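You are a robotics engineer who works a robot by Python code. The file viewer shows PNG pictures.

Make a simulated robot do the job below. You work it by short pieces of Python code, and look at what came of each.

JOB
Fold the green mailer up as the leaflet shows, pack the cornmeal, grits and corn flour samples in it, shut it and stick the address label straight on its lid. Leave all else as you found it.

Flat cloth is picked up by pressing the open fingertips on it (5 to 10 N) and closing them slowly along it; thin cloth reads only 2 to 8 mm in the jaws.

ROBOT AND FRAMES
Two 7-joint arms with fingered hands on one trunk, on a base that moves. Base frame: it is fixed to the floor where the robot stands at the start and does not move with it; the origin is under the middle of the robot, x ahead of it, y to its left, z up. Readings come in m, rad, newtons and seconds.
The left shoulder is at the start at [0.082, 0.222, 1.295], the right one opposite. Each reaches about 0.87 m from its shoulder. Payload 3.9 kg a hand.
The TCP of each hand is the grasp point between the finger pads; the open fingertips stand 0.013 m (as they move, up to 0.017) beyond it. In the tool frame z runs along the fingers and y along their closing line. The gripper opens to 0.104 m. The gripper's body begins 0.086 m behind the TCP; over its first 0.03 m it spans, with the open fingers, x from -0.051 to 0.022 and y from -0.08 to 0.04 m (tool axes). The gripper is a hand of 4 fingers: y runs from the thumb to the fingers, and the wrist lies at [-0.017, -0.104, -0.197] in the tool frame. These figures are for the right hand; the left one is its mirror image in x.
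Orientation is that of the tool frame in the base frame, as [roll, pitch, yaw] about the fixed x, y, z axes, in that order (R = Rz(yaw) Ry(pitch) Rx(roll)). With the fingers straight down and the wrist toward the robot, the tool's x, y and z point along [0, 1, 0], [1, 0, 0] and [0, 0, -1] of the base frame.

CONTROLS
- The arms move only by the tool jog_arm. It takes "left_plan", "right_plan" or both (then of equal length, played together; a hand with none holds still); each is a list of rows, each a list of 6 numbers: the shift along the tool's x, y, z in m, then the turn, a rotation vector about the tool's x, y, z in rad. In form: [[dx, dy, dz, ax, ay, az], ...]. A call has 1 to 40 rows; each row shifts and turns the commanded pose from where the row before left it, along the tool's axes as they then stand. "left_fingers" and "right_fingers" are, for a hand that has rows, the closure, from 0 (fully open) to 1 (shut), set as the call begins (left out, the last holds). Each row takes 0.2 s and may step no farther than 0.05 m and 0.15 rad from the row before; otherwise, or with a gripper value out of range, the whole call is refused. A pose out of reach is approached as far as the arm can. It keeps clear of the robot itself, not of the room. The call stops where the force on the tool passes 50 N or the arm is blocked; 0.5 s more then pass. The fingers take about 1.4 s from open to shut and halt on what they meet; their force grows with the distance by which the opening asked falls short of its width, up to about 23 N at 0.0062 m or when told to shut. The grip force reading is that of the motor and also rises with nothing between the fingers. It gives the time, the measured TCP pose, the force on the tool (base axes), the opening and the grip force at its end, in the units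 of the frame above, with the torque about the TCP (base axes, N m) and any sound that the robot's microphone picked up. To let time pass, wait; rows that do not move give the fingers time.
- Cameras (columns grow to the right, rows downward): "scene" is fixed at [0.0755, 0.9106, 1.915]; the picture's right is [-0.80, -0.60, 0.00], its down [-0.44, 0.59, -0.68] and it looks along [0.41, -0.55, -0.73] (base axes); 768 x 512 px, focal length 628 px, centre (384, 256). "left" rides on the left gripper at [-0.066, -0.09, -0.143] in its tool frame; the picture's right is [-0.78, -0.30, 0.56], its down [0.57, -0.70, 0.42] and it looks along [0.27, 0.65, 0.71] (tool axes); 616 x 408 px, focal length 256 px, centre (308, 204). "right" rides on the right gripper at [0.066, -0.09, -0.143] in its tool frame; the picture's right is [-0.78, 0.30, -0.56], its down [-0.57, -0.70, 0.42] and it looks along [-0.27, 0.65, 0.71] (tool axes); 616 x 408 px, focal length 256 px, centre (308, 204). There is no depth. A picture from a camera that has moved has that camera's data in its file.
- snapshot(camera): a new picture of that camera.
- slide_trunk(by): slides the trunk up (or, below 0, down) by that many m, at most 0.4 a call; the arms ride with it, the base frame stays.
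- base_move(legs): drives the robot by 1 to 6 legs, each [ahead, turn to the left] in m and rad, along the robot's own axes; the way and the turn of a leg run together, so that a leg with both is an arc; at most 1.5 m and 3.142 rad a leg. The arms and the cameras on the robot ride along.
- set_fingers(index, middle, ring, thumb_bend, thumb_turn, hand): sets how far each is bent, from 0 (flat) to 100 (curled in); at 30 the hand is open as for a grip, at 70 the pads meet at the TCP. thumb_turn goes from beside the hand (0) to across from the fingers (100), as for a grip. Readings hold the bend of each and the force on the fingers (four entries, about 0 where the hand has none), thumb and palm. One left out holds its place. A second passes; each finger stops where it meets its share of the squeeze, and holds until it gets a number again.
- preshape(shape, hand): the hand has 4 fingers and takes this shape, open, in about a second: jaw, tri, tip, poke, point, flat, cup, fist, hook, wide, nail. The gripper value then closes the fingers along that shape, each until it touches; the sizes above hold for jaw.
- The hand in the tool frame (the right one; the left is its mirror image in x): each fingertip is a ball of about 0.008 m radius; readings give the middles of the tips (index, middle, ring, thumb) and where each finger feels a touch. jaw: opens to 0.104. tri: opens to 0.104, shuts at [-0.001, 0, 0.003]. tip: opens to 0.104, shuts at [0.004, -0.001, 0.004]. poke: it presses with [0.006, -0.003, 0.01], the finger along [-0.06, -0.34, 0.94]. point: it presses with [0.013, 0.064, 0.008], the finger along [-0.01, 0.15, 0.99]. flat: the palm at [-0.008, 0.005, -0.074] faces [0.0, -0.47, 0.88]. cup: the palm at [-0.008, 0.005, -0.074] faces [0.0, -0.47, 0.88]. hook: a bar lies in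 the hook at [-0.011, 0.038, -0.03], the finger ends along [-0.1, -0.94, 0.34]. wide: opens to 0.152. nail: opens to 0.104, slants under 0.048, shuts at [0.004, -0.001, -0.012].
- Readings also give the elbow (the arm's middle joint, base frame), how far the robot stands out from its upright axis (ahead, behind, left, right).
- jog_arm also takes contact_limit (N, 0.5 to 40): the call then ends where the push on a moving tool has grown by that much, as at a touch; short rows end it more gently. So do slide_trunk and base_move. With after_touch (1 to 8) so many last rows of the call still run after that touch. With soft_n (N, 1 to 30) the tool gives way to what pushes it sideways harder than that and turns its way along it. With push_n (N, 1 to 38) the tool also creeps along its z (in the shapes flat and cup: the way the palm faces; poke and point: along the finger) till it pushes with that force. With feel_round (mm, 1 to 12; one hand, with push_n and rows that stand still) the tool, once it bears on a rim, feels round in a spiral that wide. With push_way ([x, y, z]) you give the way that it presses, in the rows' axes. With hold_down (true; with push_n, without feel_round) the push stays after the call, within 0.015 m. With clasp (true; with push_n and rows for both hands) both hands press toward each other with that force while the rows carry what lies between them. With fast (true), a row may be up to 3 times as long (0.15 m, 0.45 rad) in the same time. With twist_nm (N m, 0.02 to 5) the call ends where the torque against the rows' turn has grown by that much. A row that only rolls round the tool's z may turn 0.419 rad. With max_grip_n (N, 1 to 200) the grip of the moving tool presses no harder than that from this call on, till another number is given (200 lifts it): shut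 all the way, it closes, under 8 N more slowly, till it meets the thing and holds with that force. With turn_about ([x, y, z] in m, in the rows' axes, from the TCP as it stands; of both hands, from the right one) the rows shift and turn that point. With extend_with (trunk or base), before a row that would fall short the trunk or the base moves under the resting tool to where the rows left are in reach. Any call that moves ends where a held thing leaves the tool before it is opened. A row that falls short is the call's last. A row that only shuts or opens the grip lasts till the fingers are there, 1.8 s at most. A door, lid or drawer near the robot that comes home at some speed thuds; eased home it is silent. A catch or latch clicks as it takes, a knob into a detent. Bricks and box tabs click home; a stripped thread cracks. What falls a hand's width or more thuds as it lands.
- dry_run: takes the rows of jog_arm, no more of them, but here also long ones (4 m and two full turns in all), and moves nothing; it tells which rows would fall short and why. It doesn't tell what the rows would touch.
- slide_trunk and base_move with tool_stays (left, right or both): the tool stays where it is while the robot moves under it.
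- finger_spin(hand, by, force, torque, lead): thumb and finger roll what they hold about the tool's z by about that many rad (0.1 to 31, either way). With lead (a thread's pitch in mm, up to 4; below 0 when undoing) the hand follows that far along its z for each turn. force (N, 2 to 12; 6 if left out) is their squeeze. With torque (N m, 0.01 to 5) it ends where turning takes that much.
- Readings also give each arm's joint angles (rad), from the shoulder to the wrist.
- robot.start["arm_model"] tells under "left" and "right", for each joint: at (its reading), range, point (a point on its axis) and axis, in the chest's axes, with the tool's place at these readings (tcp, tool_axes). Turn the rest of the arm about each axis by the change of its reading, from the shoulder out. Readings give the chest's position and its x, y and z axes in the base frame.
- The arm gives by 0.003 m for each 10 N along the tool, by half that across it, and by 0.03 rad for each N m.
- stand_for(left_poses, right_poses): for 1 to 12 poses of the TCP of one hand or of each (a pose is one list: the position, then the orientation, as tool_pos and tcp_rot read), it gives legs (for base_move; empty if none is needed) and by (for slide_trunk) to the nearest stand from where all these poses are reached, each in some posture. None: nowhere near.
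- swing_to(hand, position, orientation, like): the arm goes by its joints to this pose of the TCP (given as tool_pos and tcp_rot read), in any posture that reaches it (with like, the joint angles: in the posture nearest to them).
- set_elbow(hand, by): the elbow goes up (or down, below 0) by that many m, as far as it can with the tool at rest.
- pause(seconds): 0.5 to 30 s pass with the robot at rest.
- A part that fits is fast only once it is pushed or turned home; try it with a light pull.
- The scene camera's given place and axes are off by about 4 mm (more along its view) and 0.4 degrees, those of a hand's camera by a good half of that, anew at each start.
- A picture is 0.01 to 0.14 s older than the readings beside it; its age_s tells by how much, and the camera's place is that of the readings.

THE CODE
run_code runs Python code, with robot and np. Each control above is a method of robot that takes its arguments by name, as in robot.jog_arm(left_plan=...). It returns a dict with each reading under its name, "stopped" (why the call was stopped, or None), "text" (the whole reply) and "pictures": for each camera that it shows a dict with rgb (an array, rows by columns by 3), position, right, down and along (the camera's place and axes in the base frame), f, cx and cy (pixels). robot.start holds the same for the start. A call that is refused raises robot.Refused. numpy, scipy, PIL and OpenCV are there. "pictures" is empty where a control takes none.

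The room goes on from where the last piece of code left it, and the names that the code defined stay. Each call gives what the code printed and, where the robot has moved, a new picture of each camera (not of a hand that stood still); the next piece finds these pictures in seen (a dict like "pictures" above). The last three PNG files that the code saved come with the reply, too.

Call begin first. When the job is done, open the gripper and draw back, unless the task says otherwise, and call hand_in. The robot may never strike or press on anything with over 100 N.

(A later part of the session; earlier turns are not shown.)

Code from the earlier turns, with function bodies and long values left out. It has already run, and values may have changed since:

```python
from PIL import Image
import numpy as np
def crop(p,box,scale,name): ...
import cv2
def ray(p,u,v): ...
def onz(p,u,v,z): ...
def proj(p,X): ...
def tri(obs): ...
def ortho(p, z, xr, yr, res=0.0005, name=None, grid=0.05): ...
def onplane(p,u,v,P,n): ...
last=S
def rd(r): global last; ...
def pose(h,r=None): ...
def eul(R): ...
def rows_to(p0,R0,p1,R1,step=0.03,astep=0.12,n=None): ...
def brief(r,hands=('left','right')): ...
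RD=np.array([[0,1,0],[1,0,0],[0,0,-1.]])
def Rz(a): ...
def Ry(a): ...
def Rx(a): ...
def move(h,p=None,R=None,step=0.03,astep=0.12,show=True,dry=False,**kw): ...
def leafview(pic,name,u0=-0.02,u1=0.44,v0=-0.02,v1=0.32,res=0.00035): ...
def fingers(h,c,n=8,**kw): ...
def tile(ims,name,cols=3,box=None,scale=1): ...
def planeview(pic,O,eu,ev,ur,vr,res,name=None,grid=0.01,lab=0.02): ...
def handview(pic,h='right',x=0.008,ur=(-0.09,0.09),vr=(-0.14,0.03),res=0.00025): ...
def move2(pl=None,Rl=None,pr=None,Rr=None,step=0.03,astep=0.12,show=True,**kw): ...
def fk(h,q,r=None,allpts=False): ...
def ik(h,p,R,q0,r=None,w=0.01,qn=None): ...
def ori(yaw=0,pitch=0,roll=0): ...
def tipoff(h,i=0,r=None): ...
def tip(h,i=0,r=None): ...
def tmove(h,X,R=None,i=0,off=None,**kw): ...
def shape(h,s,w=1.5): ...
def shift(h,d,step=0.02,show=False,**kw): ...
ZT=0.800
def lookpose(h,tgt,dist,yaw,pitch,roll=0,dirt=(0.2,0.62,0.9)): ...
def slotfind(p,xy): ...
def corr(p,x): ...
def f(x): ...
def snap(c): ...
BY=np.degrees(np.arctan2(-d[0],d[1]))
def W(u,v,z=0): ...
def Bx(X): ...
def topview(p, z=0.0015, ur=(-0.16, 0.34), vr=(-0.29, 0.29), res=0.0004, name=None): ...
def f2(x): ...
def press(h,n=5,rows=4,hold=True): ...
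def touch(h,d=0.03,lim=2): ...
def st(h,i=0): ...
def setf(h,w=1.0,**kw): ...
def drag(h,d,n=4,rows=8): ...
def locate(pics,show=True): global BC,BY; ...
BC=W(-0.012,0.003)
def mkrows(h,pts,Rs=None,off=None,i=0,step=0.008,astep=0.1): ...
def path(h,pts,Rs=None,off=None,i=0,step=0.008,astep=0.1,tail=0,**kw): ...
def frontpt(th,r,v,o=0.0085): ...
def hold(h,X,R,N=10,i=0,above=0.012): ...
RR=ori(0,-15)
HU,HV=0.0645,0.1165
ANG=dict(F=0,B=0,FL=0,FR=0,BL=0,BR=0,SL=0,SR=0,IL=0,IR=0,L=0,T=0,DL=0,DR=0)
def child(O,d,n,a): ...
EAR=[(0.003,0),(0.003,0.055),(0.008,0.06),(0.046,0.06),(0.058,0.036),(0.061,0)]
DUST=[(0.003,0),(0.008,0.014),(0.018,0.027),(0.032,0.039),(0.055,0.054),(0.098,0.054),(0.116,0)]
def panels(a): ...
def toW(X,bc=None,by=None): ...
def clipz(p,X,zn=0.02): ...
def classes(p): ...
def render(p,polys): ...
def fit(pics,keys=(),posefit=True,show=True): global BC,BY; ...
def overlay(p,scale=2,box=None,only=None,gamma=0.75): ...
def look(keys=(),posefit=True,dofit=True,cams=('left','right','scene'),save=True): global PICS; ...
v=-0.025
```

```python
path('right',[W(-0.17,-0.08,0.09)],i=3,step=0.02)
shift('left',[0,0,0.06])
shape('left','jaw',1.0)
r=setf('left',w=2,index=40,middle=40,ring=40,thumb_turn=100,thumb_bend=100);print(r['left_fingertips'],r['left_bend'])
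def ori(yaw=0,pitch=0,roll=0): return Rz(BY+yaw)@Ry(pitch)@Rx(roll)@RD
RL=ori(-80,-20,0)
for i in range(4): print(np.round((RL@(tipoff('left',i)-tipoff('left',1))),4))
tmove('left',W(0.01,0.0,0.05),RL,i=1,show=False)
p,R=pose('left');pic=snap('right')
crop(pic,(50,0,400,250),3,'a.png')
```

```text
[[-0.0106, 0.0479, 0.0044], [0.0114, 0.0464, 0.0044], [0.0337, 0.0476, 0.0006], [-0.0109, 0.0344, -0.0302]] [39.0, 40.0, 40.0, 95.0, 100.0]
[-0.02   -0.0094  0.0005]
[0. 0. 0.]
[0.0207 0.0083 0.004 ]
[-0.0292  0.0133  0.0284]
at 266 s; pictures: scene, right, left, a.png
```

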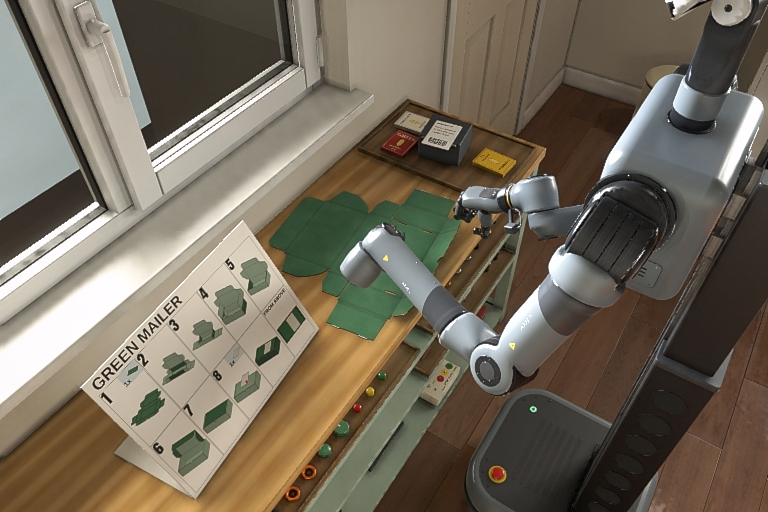

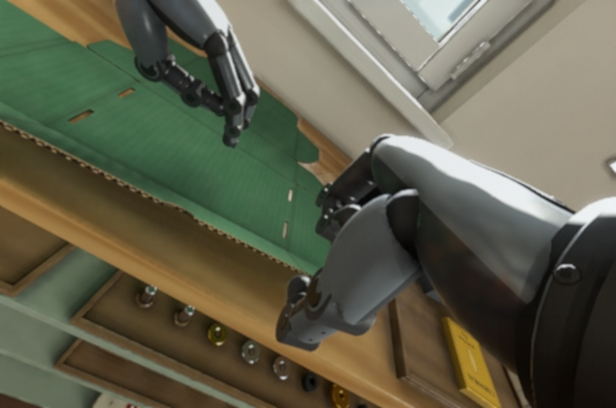

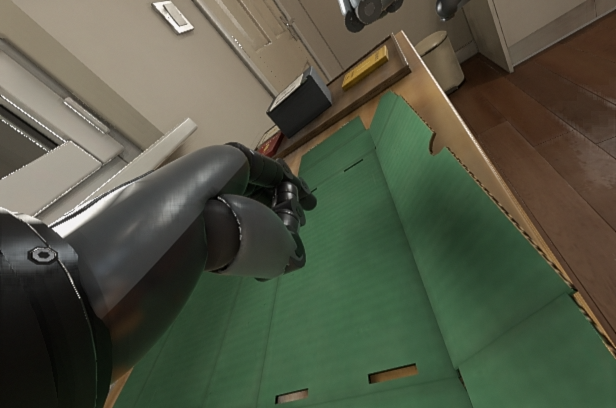

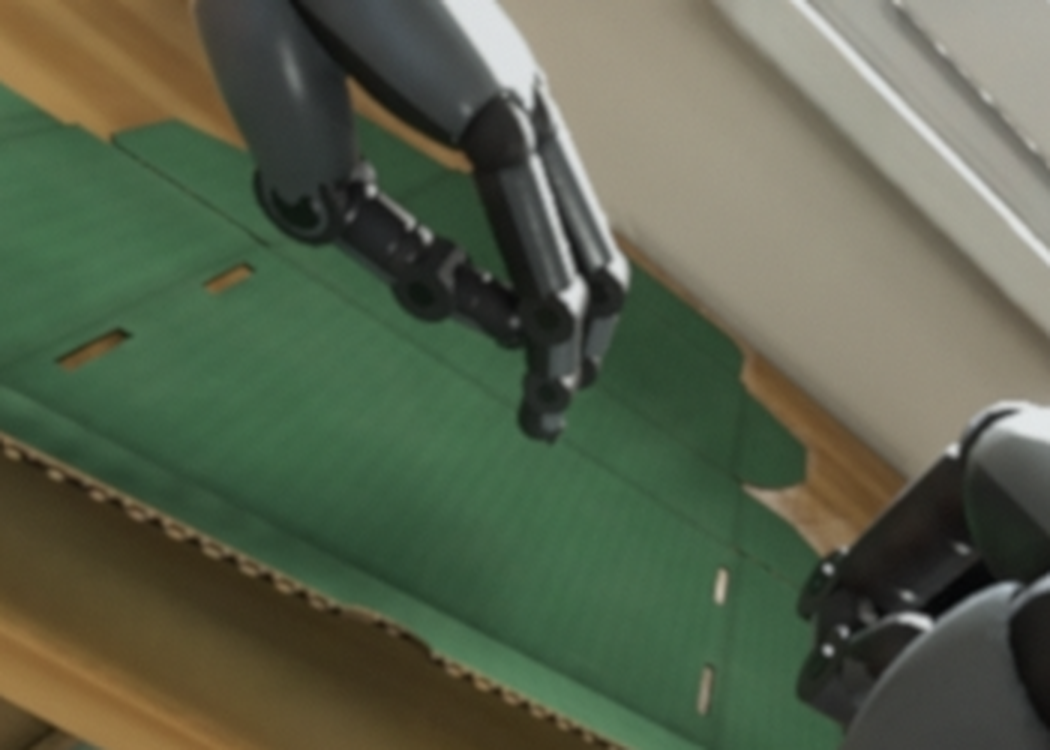

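```python
tmove('left',W(0.01,0.0,0.018),RL,i=1,show=False)
touch('left');press('left',7,rows=6);st('left',1);print(last['left_fingertips'],last.get('left_touch'))
def dragpath(h,X,R1,i,n=6,step=0.004,astep=0.02):
    rows=mkrows(h,[X],R1,i=i,step=step,astep=astep)
    R=pose(h)[1]
    return rd(robot.jog_arm(**{h+'_plan':rows+[[0]*6]*2},push_n=n,push_way=list(R.T@[0,0,-1]),hold_down=True))
t0=tip('left',1)
dragpath('left',t0+[-0.02,-0.008,0],Rz(-6)@pose('left')[1],1,n=7);st('left',1);print(last['left_fingertips'],last.get('left_touch'),tip('left',1)-t0)
look(['F'])
```

```text
l tip [ 0.0084 -0.0012  0.0105] F [-0.72, 0.54, 5.89] ff [0.1, 3.4, 0.1, 0.0, 0.0, 0.0] None
[[-0.0106, 0.0479, 0.0044], [0.0106, 0.0477, 0.0033], [0.0337, 0.0476, 0.0006], [-0.0115, 0.0343, -0.0315]] [None, [0.0108, 0.0473, 0.012], None, None]
l tip [-0.0111 -0.0035  0.0116] F [2.09, 2.1, 8.66] ff [0.1, 11.0, 0.1, 0.0, 0.1, 0.0] None
[[-0.0106, 0.0479, 0.0044], [0.0103, 0.0461, 0.0058], [0.0337, 0.0476, 0.0006], [-0.0111, 0.0339, -0.03]] [None, [0.009, 0.0469, 0.0132], None, None] [-0.01866697 -0.00605576  0.00107934]
BC [0.6723 0.0566 0.8   ] BY 12.08 moved [ 0.2 -4.1] {'F': 39.0}
at 272 s; pictures: scene, left, ov.png
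```

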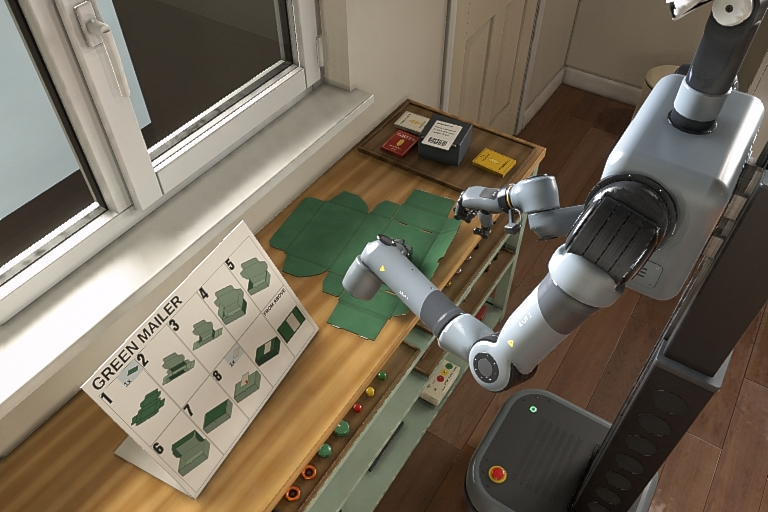

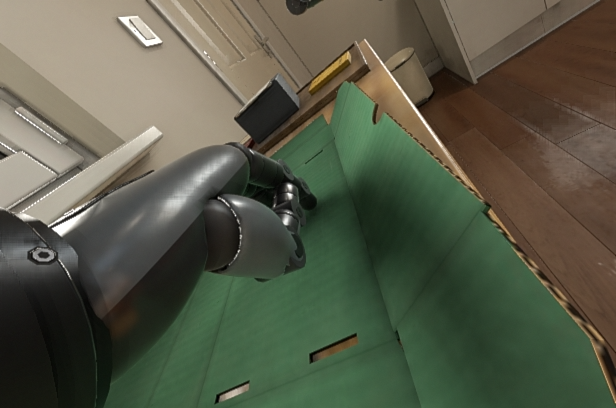

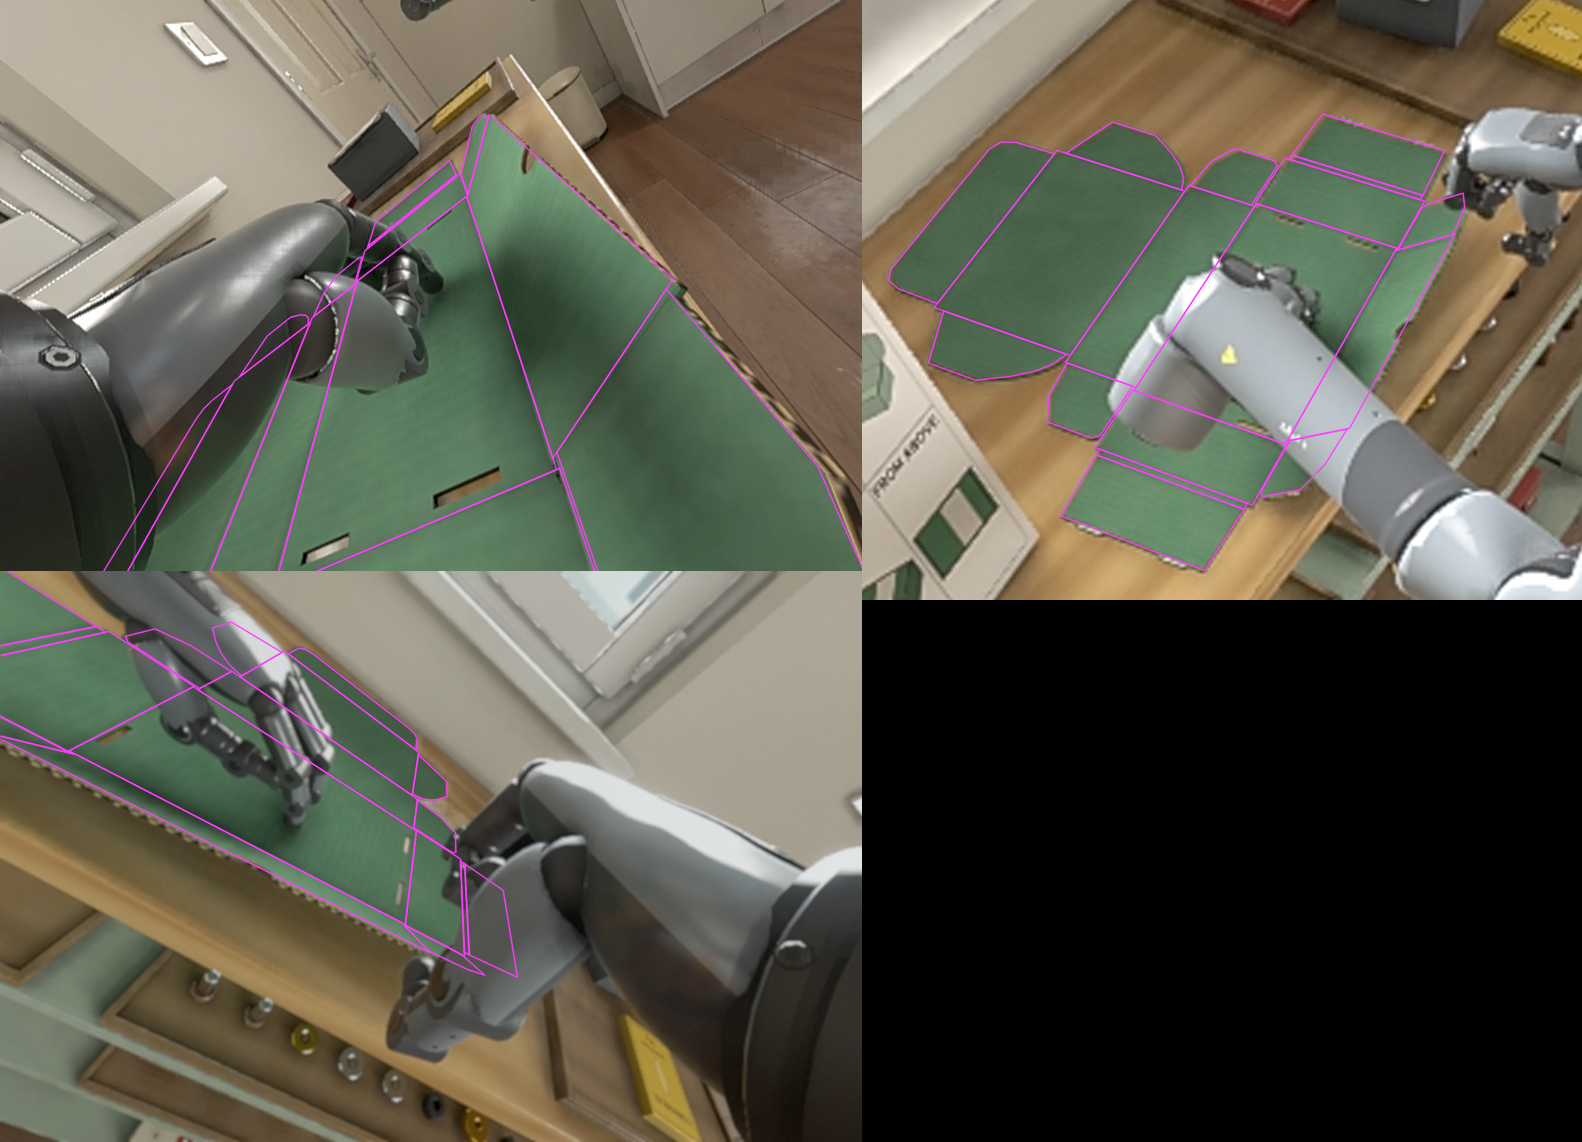

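```python
shift('left',[0,0,0.03])
r=setf('left',w=1.5,index=33,middle=5,ring=33);print(r['left_fingertips'],r['left_bend'])
def level(h,yaw,pitch,i=0,j=2):
    best=min(np.arange(-15,15,0.25),key=lambda ro:abs((ori(yaw,pitch,ro)@(tipoff(h,i)-tipoff(h,j)))[2]))
    return ori(yaw,pitch,best),best
RL,ro=level('left',-80,-15);print(ro)
tmove('left',W(-0.015,0.0,0.018),RL,i=0,show=False)
touch('left');press('left',6,rows=6);st('left',0);print(last['left_fingertips'],last.get('left_touch'))
t0=tip('left',0)
dragpath('left',t0+[-0.02,-0.005,0],Rz(-6)@pose('left')[1],0,n=6);st('left',0);print(last['left_fingertips'],last.get('left_touch'),tip('left',0)-t0)
look(['F'],save=False)
```

```text
[[-0.0123, 0.0583, 0.0032], [0.0109, 0.0991, -0.0126], [0.034, 0.0558, -0.0005], [-0.0098, 0.0333, -0.0267]] [30.0, 5.0, 33.0, 95.0, 100.0]
-3.75
l tip [-0.0175  0.0006  0.009 ] F [-0.84, 0.97, 4.4] ff [3.0, 0.0, 0.8, 0.0, 0.1, 0.0] None
[[-0.0123, 0.0583, 0.0032], [0.0109, 0.0991, -0.0126], [0.0356, 0.0567, -0.0013], [-0.0098, 0.0333, -0.0267]] [[-0.0114, 0.0568, 0.0096], None, [0.0368, 0.0578, 0.0061], None]
l tip [-0.0342 -0.0011  0.0093] F [2.52, 1.89, 7.47] ff [0.0, 0.1, 7.1, 0.0, 0.0, 0.1] None
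[[-0.0122, 0.058, 0.0034], [0.0109, 0.0991, -0.0126], [0.0341, 0.0563, 0.0009], [-0.0112, 0.0325, -0.0277]] [None, None, [0.0376, 0.0587, 0.0083], None] [-0.01602766 -0.00509218  0.00034054]
BC [0.6683 0.0541 0.8   ] BY 13.28 moved [-4.4 -1.6] {'F': 37.0}
at 282 s; pictures: scene, left
```

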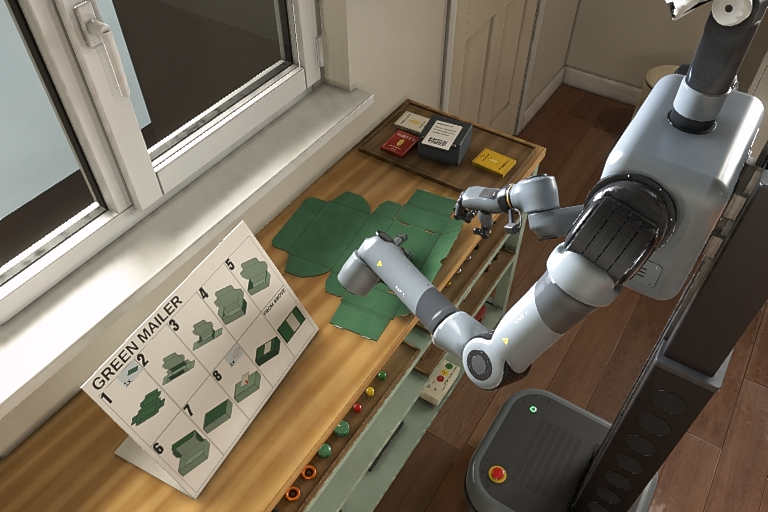

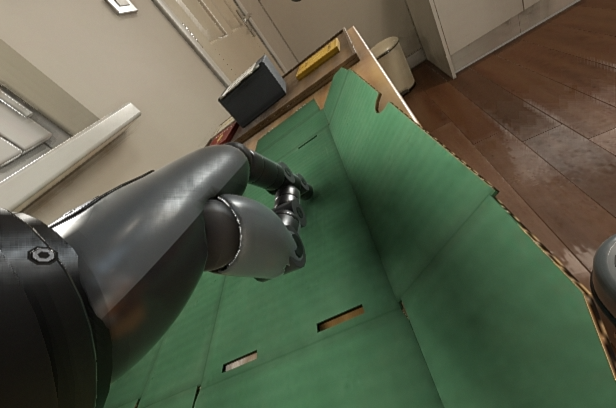

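```python
shift('left',[0,0,0.05])
move('left',pose('left')[0]+[0,0,0.02],ori(-80,15),show=False)
shape('left','point',1.5)
shape('right','point',1.5)
hold('left',W(0.0,-0.018,0),ori(-80,20,0),13)
RR=ori(15,-38)
p=W(-0.15,-0.018,0.03)-RR@tipoff('right')
move('right',p,RR,dry=True)
print(ik('right',p,RR,last['right_joint angles']))
```

```text
l tip [-0.0002 -0.0232  0.0111] F [-2.92, 2.52, 11.8] ff [12.0, 0.0, 0.0, 0.1, 0.1, 0.0] None
every row is in reach
right fingertips at the last pose, as now bent (base frame): [[0.527, 0.002, 0.829], [0.459, -0.061, 0.83], [0.463, -0.081, 0.832], [0.487, -0.012, 0.829]]
(array([ 0.0615062 ,  0.86429471, -1.3301827 ,  1.67361374, -1.60046846,
       -0.81347274,  2.31450374]), np.float64(3.5273796805492104e-05), np.float64(0.00046297256676498864))
at 298 s; pictures: scene, right, left
```

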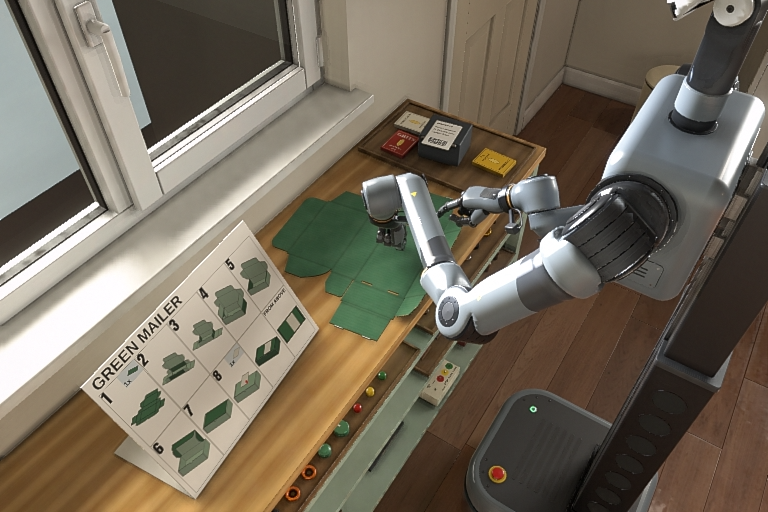

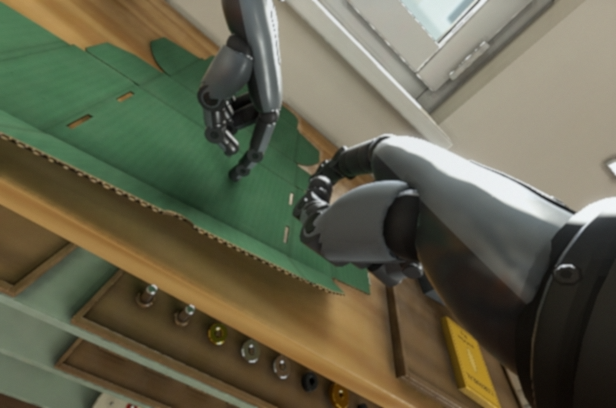

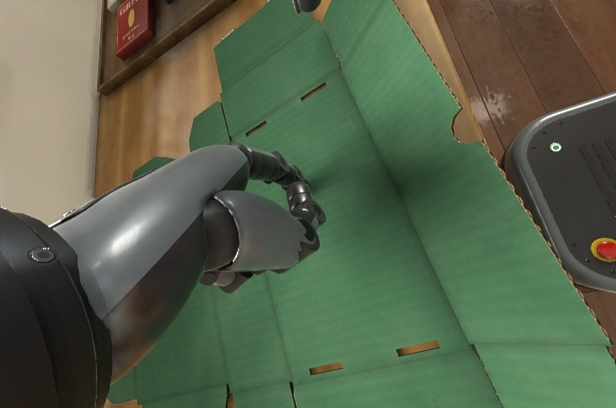

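```python
look(['F'],save=False)
v=Bx(tip('left'))[1]+0.004
path('right',[W(-0.17,-0.06,0.06),W(-0.15,v,0.025)],RR,step=0.025);st('right')
path('right',[frontpt(30,0.056,v),frontpt(38,0.052,v),frontpt(48,0.051,v),frontpt(58,0.05,v)],step=0.006,tail=2);st('right');st('left')
for a,pi in ((75,-32),(90,-26)):
    path('right',[frontpt(b,0.05,v) for b in (a-10,a-5,a)],ori(15,pi),step=0.005,astep=0.04,tail=2);st('right');st('left')
    ANG['F']=a;look(['F'],save=(a==90))
```

```text
BC [0.6648 0.0556 0.8   ] BY 11.68 moved [-3.1  2.3] {'F': 38.0}
r tip [-0.1494 -0.0225  0.0255] F [0.3, -0.2, 0.1] ff [0.1, 0.1, 0.0, 0.0, 0.0, 0.0] None
r tip [-0.1018 -0.0199  0.0361] F [-2.57, -0.49, -1.68] ff [3.2, 0.0, 0.1, 0.0, 0.1, 0.0] None
l tip [ 0.0032 -0.0286  0.0091] F [-0.72, 0.75, 10.74] ff [11.1, 0.1, 0.0, 0.0, 0.0, 0.0] None
r tip [-0.084  -0.021   0.0456] F [-4.39, -0.53, -3.51] ff [5.3, 0.1, 0.0, 0.0, 0.0, 0.0] None
l tip [ 0.0059 -0.0302  0.0122] F [2.47, -0.35, 10.18] ff [9.7, 0.0, 0.0, 0.1, 0.1, 0.0] None
BC [0.6688 0.0546 0.8   ] BY 11.68 moved [ 3.7 -1.8] {'F': 75.0}
r tip [-0.0717 -0.0201  0.0537] F [-4.41, -0.23, -0.68] ff [3.6, 0.0, 0.1, 0.1, 0.0, 0.0] None
l tip [ 0.0029 -0.0259  0.0111] F [2.25, 0.19, 9.62] ff [9.9, 0.0, 0.1, 0.1, 0.1, 0.0] None
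BC [0.6683 0.0561 0.8   ] BY 10.88 moved [-0.2  1.6] {'F': 90.0}
at 307 s; pictures: scene, right, ov.png
```

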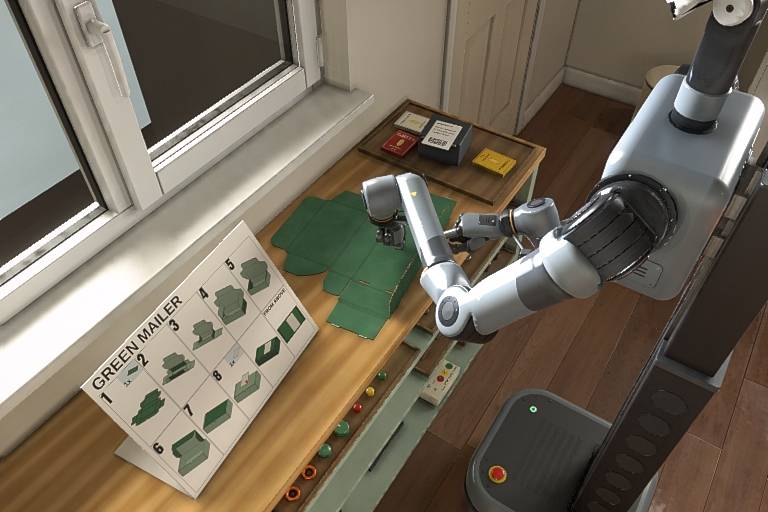

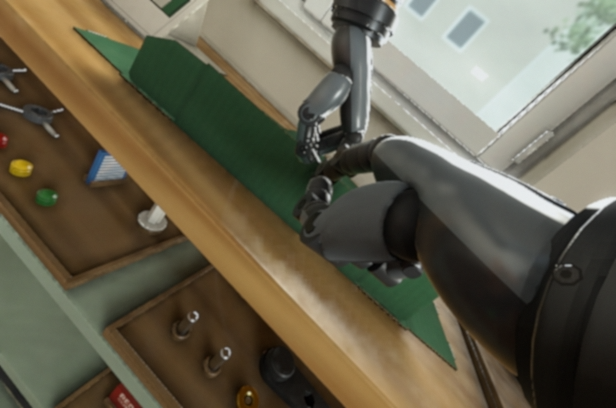

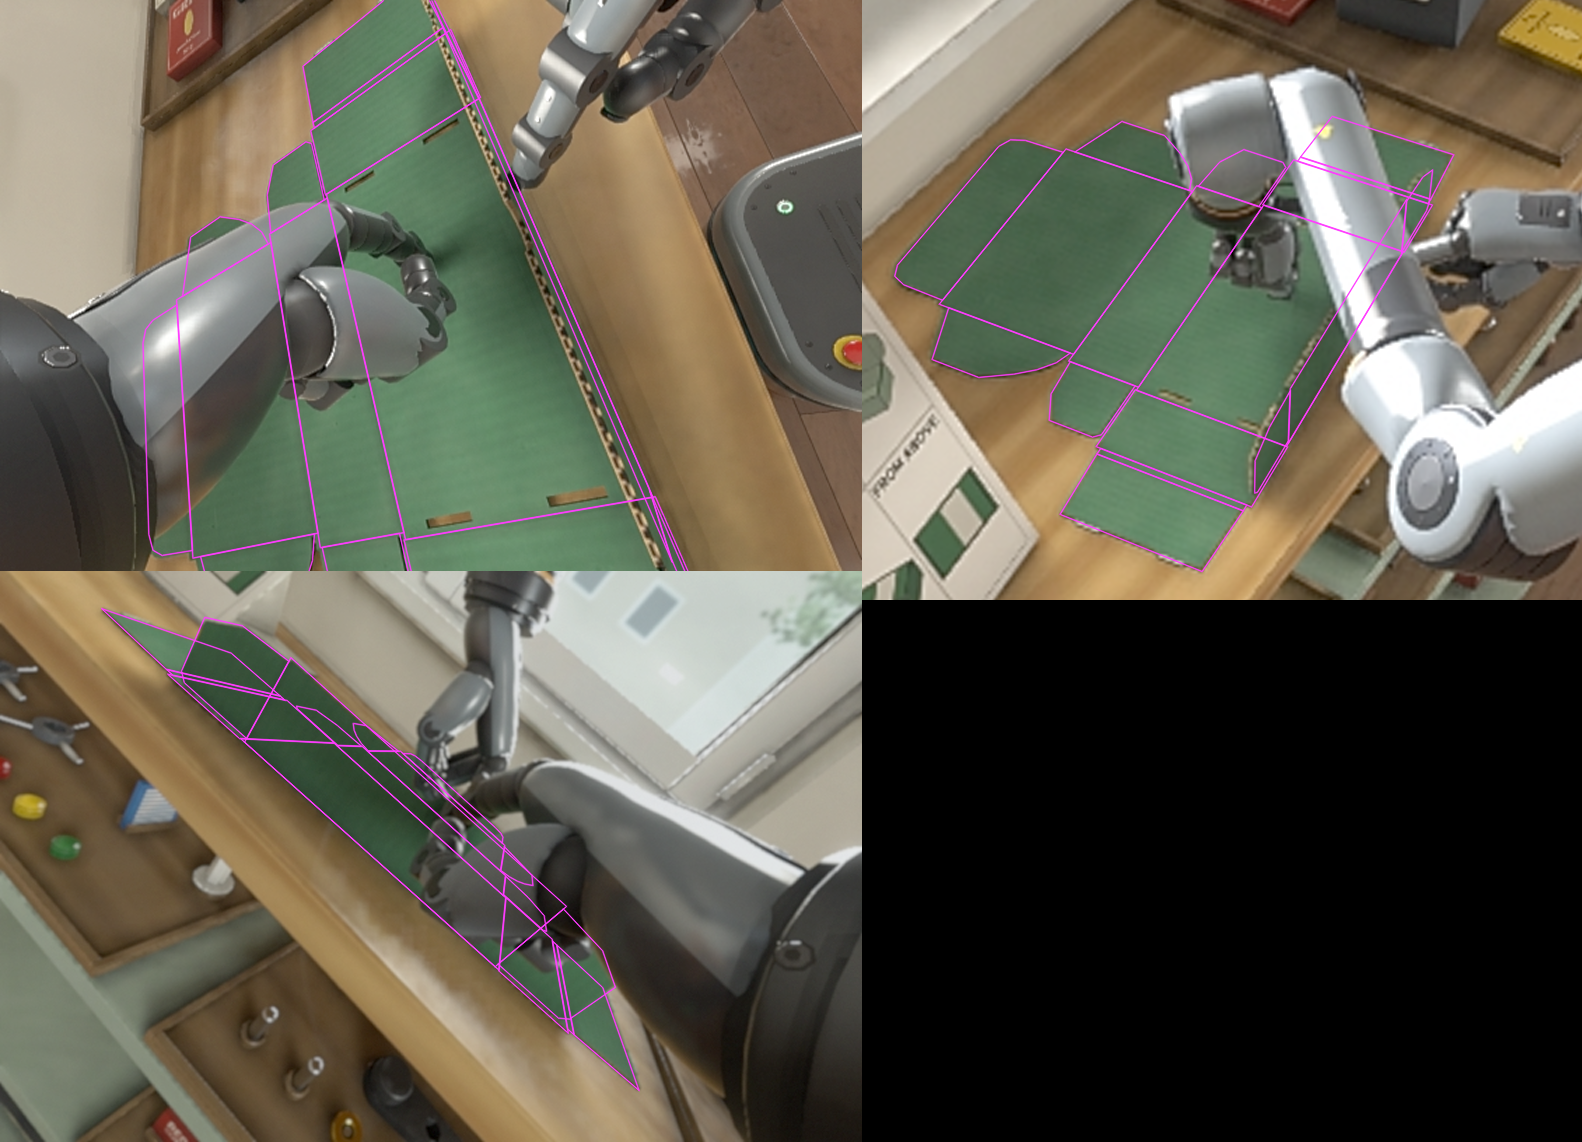

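```python
v=-0.02
path('right',[frontpt(b,0.05,v) for b in (95,100,105,110)],ori(15,-20),step=0.005,astep=0.04,tail=2);st('right');st('left')
path('right',[frontpt(b,0.05,v) for b in (115,120)],step=0.005,astep=0.04,tail=4);st('right');st('left')
ANG['F']=120;look(['F'],save=False);o1=overlay(PICS['left'],1.2)
path('right',[frontpt(b,0.05,v) for b in (110,100,90,80)]+[W(-0.12,v,0.06)],step=0.008,tail=2);st('right');st('left')
rd(robot.pause(seconds=2))
ANG['F']=90;look(['F'])
Image.fromarray(o1).save('a.png')
```

```text
r tip [-0.0552 -0.0227  0.0513] F [-3.88, -1.89, 1.09] ff [4.1, 0.0, 0.1, 0.0, 0.1, 0.0] None
l tip [ 0.0034 -0.0271  0.0113] F [2.5, 0.48, 10.24] ff [10.7, 0.0, 0.1, 0.0, 0.1, 0.0] None
r tip [-0.0469 -0.0206  0.0494] F [-3.93, -2.4, 1.49] ff [5.7, 0.0, 0.1, 0.1, 0.1, 0.1] None
l tip [ 0.0034 -0.0284  0.0104] F [2.68, 1.1, 9.16] ff [9.5, 0.1, 0.0, 0.0, 0.0, 0.0] None
BC [0.6678 0.0566 0.8   ] BY 10.88 moved [-0.4  0.6] {'F': 123.0}
r tip [-0.1184 -0.0182  0.0583] F [-0.21, 0.21, 0.08] ff [0.1, 0.1, 0.0, 0.1, 0.0, 0.0] None
l tip [ 0.0032 -0.0288  0.0102] F [1.74, 1.17, 10.76] ff [10.2, 0.0, 0.1, 0.0, 0.1, 0.0] None
BC [0.6663 0.0566 0.8   ] BY 10.88 moved [-1.5  0.3] {'F': 88.0}
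at 317 s; pictures: scene, right, ov.png, a.png
```

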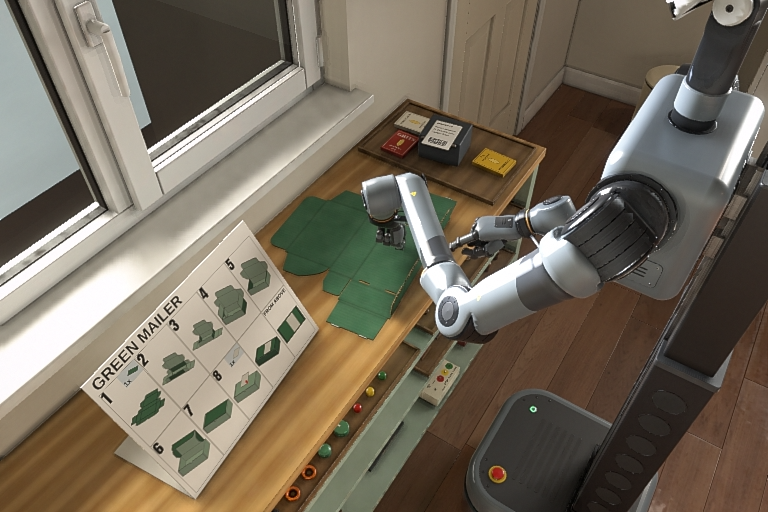

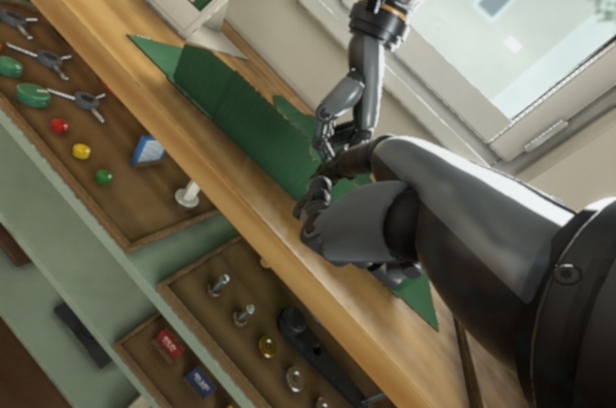

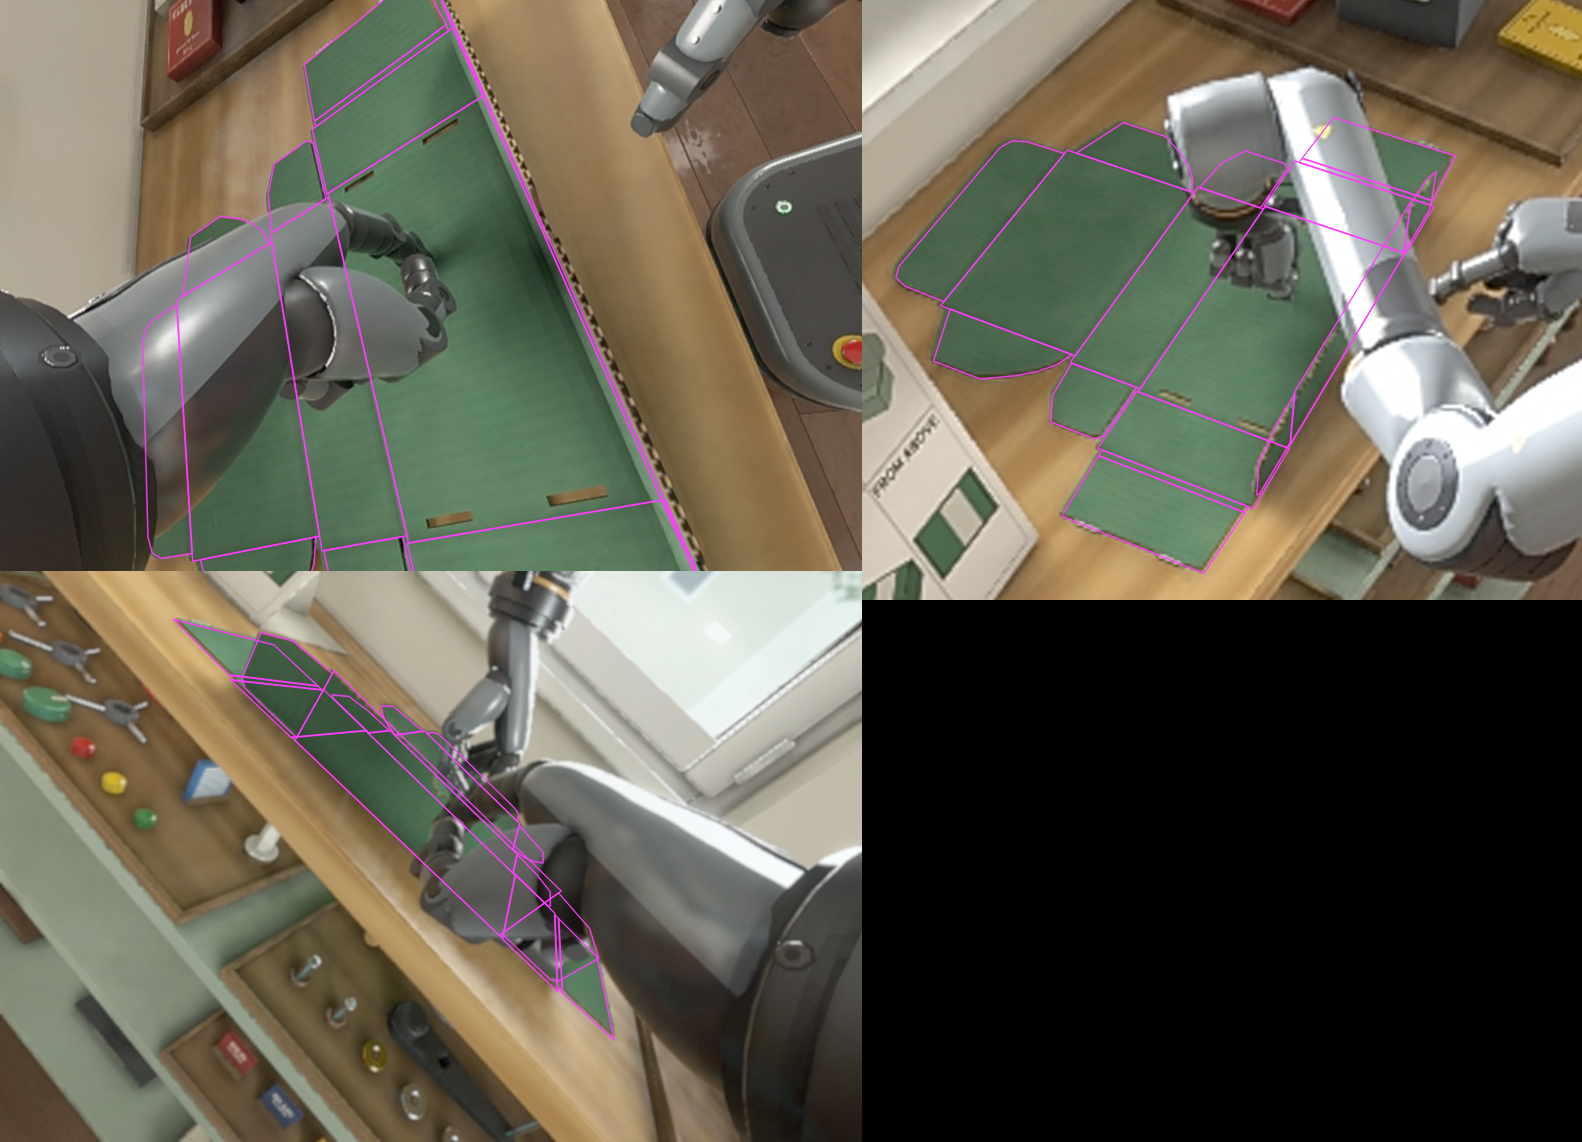

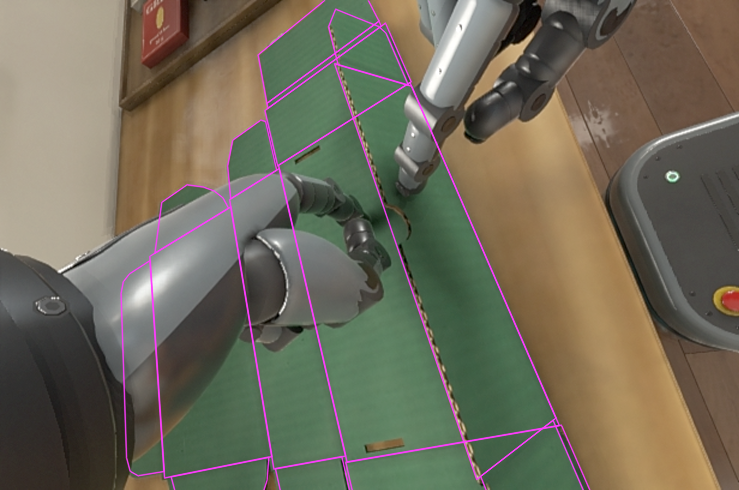

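```python
path('right',[frontpt(b,0.05,v) for b in (80,90,100,110,117,123)],step=0.008,tail=4);st('right');st('left')
ANG['F']=125;look(['F'],posefit=False,save=False,cams=('left',))
path('right',[frontpt(b,0.05,v) for b in (110,100,90,80)]+[W(-0.12,v,0.07)],step=0.008,tail=2)
shift('left',[0,0,0.10])
move('right',W(-0.13,-0.2,0.14),ori(30,0),show=False)
ANG['F']=90;look(['F'])
```

```text
r tip [-0.0463 -0.0201  0.0484] F [-3.79, -1.58, 0.42] ff [3.7, 0.0, 0.0, 0.0, 0.1, 0.0] None
l tip [ 0.0047 -0.0288  0.0099] F [2.21, 0.79, 10.22] ff [10.4, 0.0, 0.0, 0.0, 0.0, 0.1] None
BC [0.6663 0.0566 0.8   ] BY 10.88 moved [0. 0.] {'F': 125.0}
BC [0.6683 0.0566 0.8   ] BY 10.88 moved [ 2.  -0.4] {'F': 94.0}
at 327 s; pictures: scene, right, left, ov.png
```

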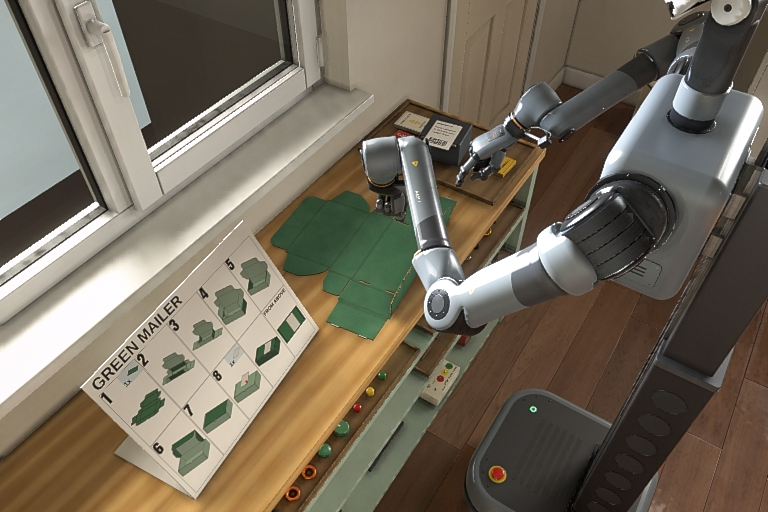

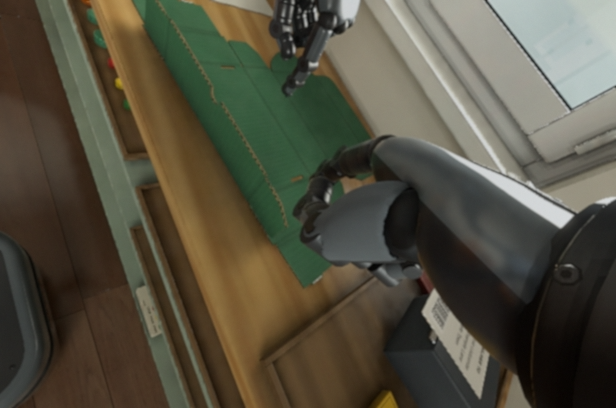

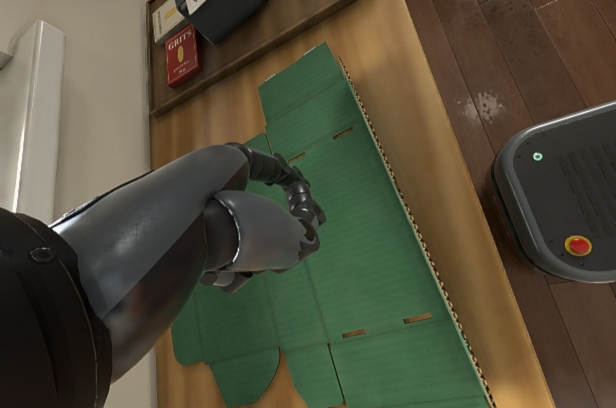

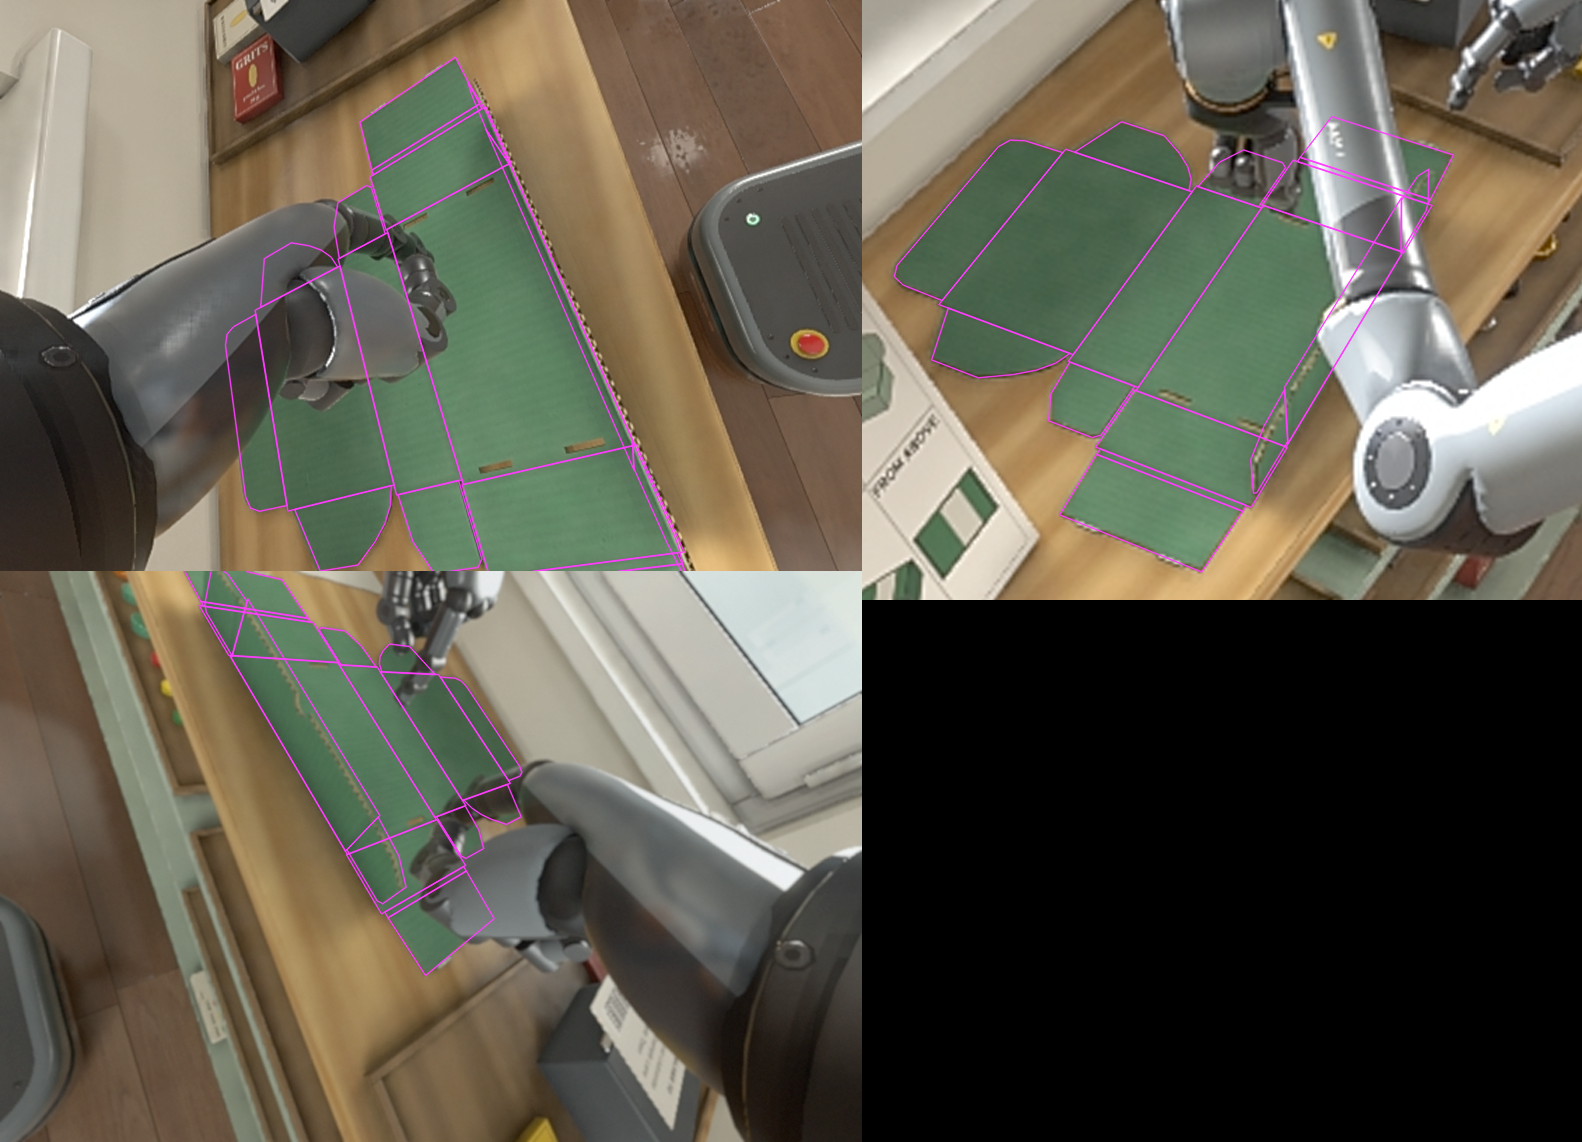

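```python
ANG['F']=89
move('left',W(-0.0645,0.04,0.13),ori(0,0),show=False)
shape('left','jaw',1.0);fingers('left',0.55)
move('left',W(-0.065,0.035,0.04),ori(0,0),show=False)
r=fingers('left',1.0,n=8,max_grip_n=14);brief(r,('left',))
def carry(h,bc,by,dz=0,**kw):
    global BC,BY
    p,R=pose(h); dR=Rz(by-BY)
    move(h,np.array(bc)+dR@(p-BC)+[0,0,dz],dR@R,step=0.008,astep=0.02,**kw); BC=np.array(bc,float);BY=by
carry('left',[0.609,0.058,ZT],3.5,0.001)
look()
```

```text
t=339.2 stopped=None
 l p=[0.597, 0.0773, 0.8395] rot=[3.139, 0.0, 1.763] F=[0.6, 0.3, 0.9] gap=0.0002 ff=[8.3, 2.5, 3.6, 0.0, 14.3, 0.0]
 left_mean force: [-0.1, -0.16, 0.08]
 left_touch: [[-0.0069, -0.0004, 0.0051], [0.0108, -0.0011, 0.004], [0.0306, -0.0018, 0.0016], [0.0, -0.0026, 0.0018]]
 right_mean force: [-0.07, 0.16, -0.09]
 left joints allow a turn about the tool's z of: [4.538, -0.698]
t=341.2 stopped=None
 l p=[0.5412, 0.0873, 0.8404] rot=[-3.137, 0.002, 1.641] F=[-0.3, -0.8, 0.3] gap=0.0002 ff=[10.0, 2.3, 1.9, 0.0, 13.9, 0.0]
 left_touch: [[-0.0084, 0.0005, 0.0041], [0.011, -0.0005, 0.0035], [0.0295, -0.0039, 0.0013], [0.0004, -0.0022, 0.0027]]
 left joints allow a turn about the tool's z of: [4.887, -1.047]
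BC [0.613 0.068 0.8  ] BY 10.30 moved [4.6 9.7] {}
at 341 s; pictures: scene, left, ov.png
```

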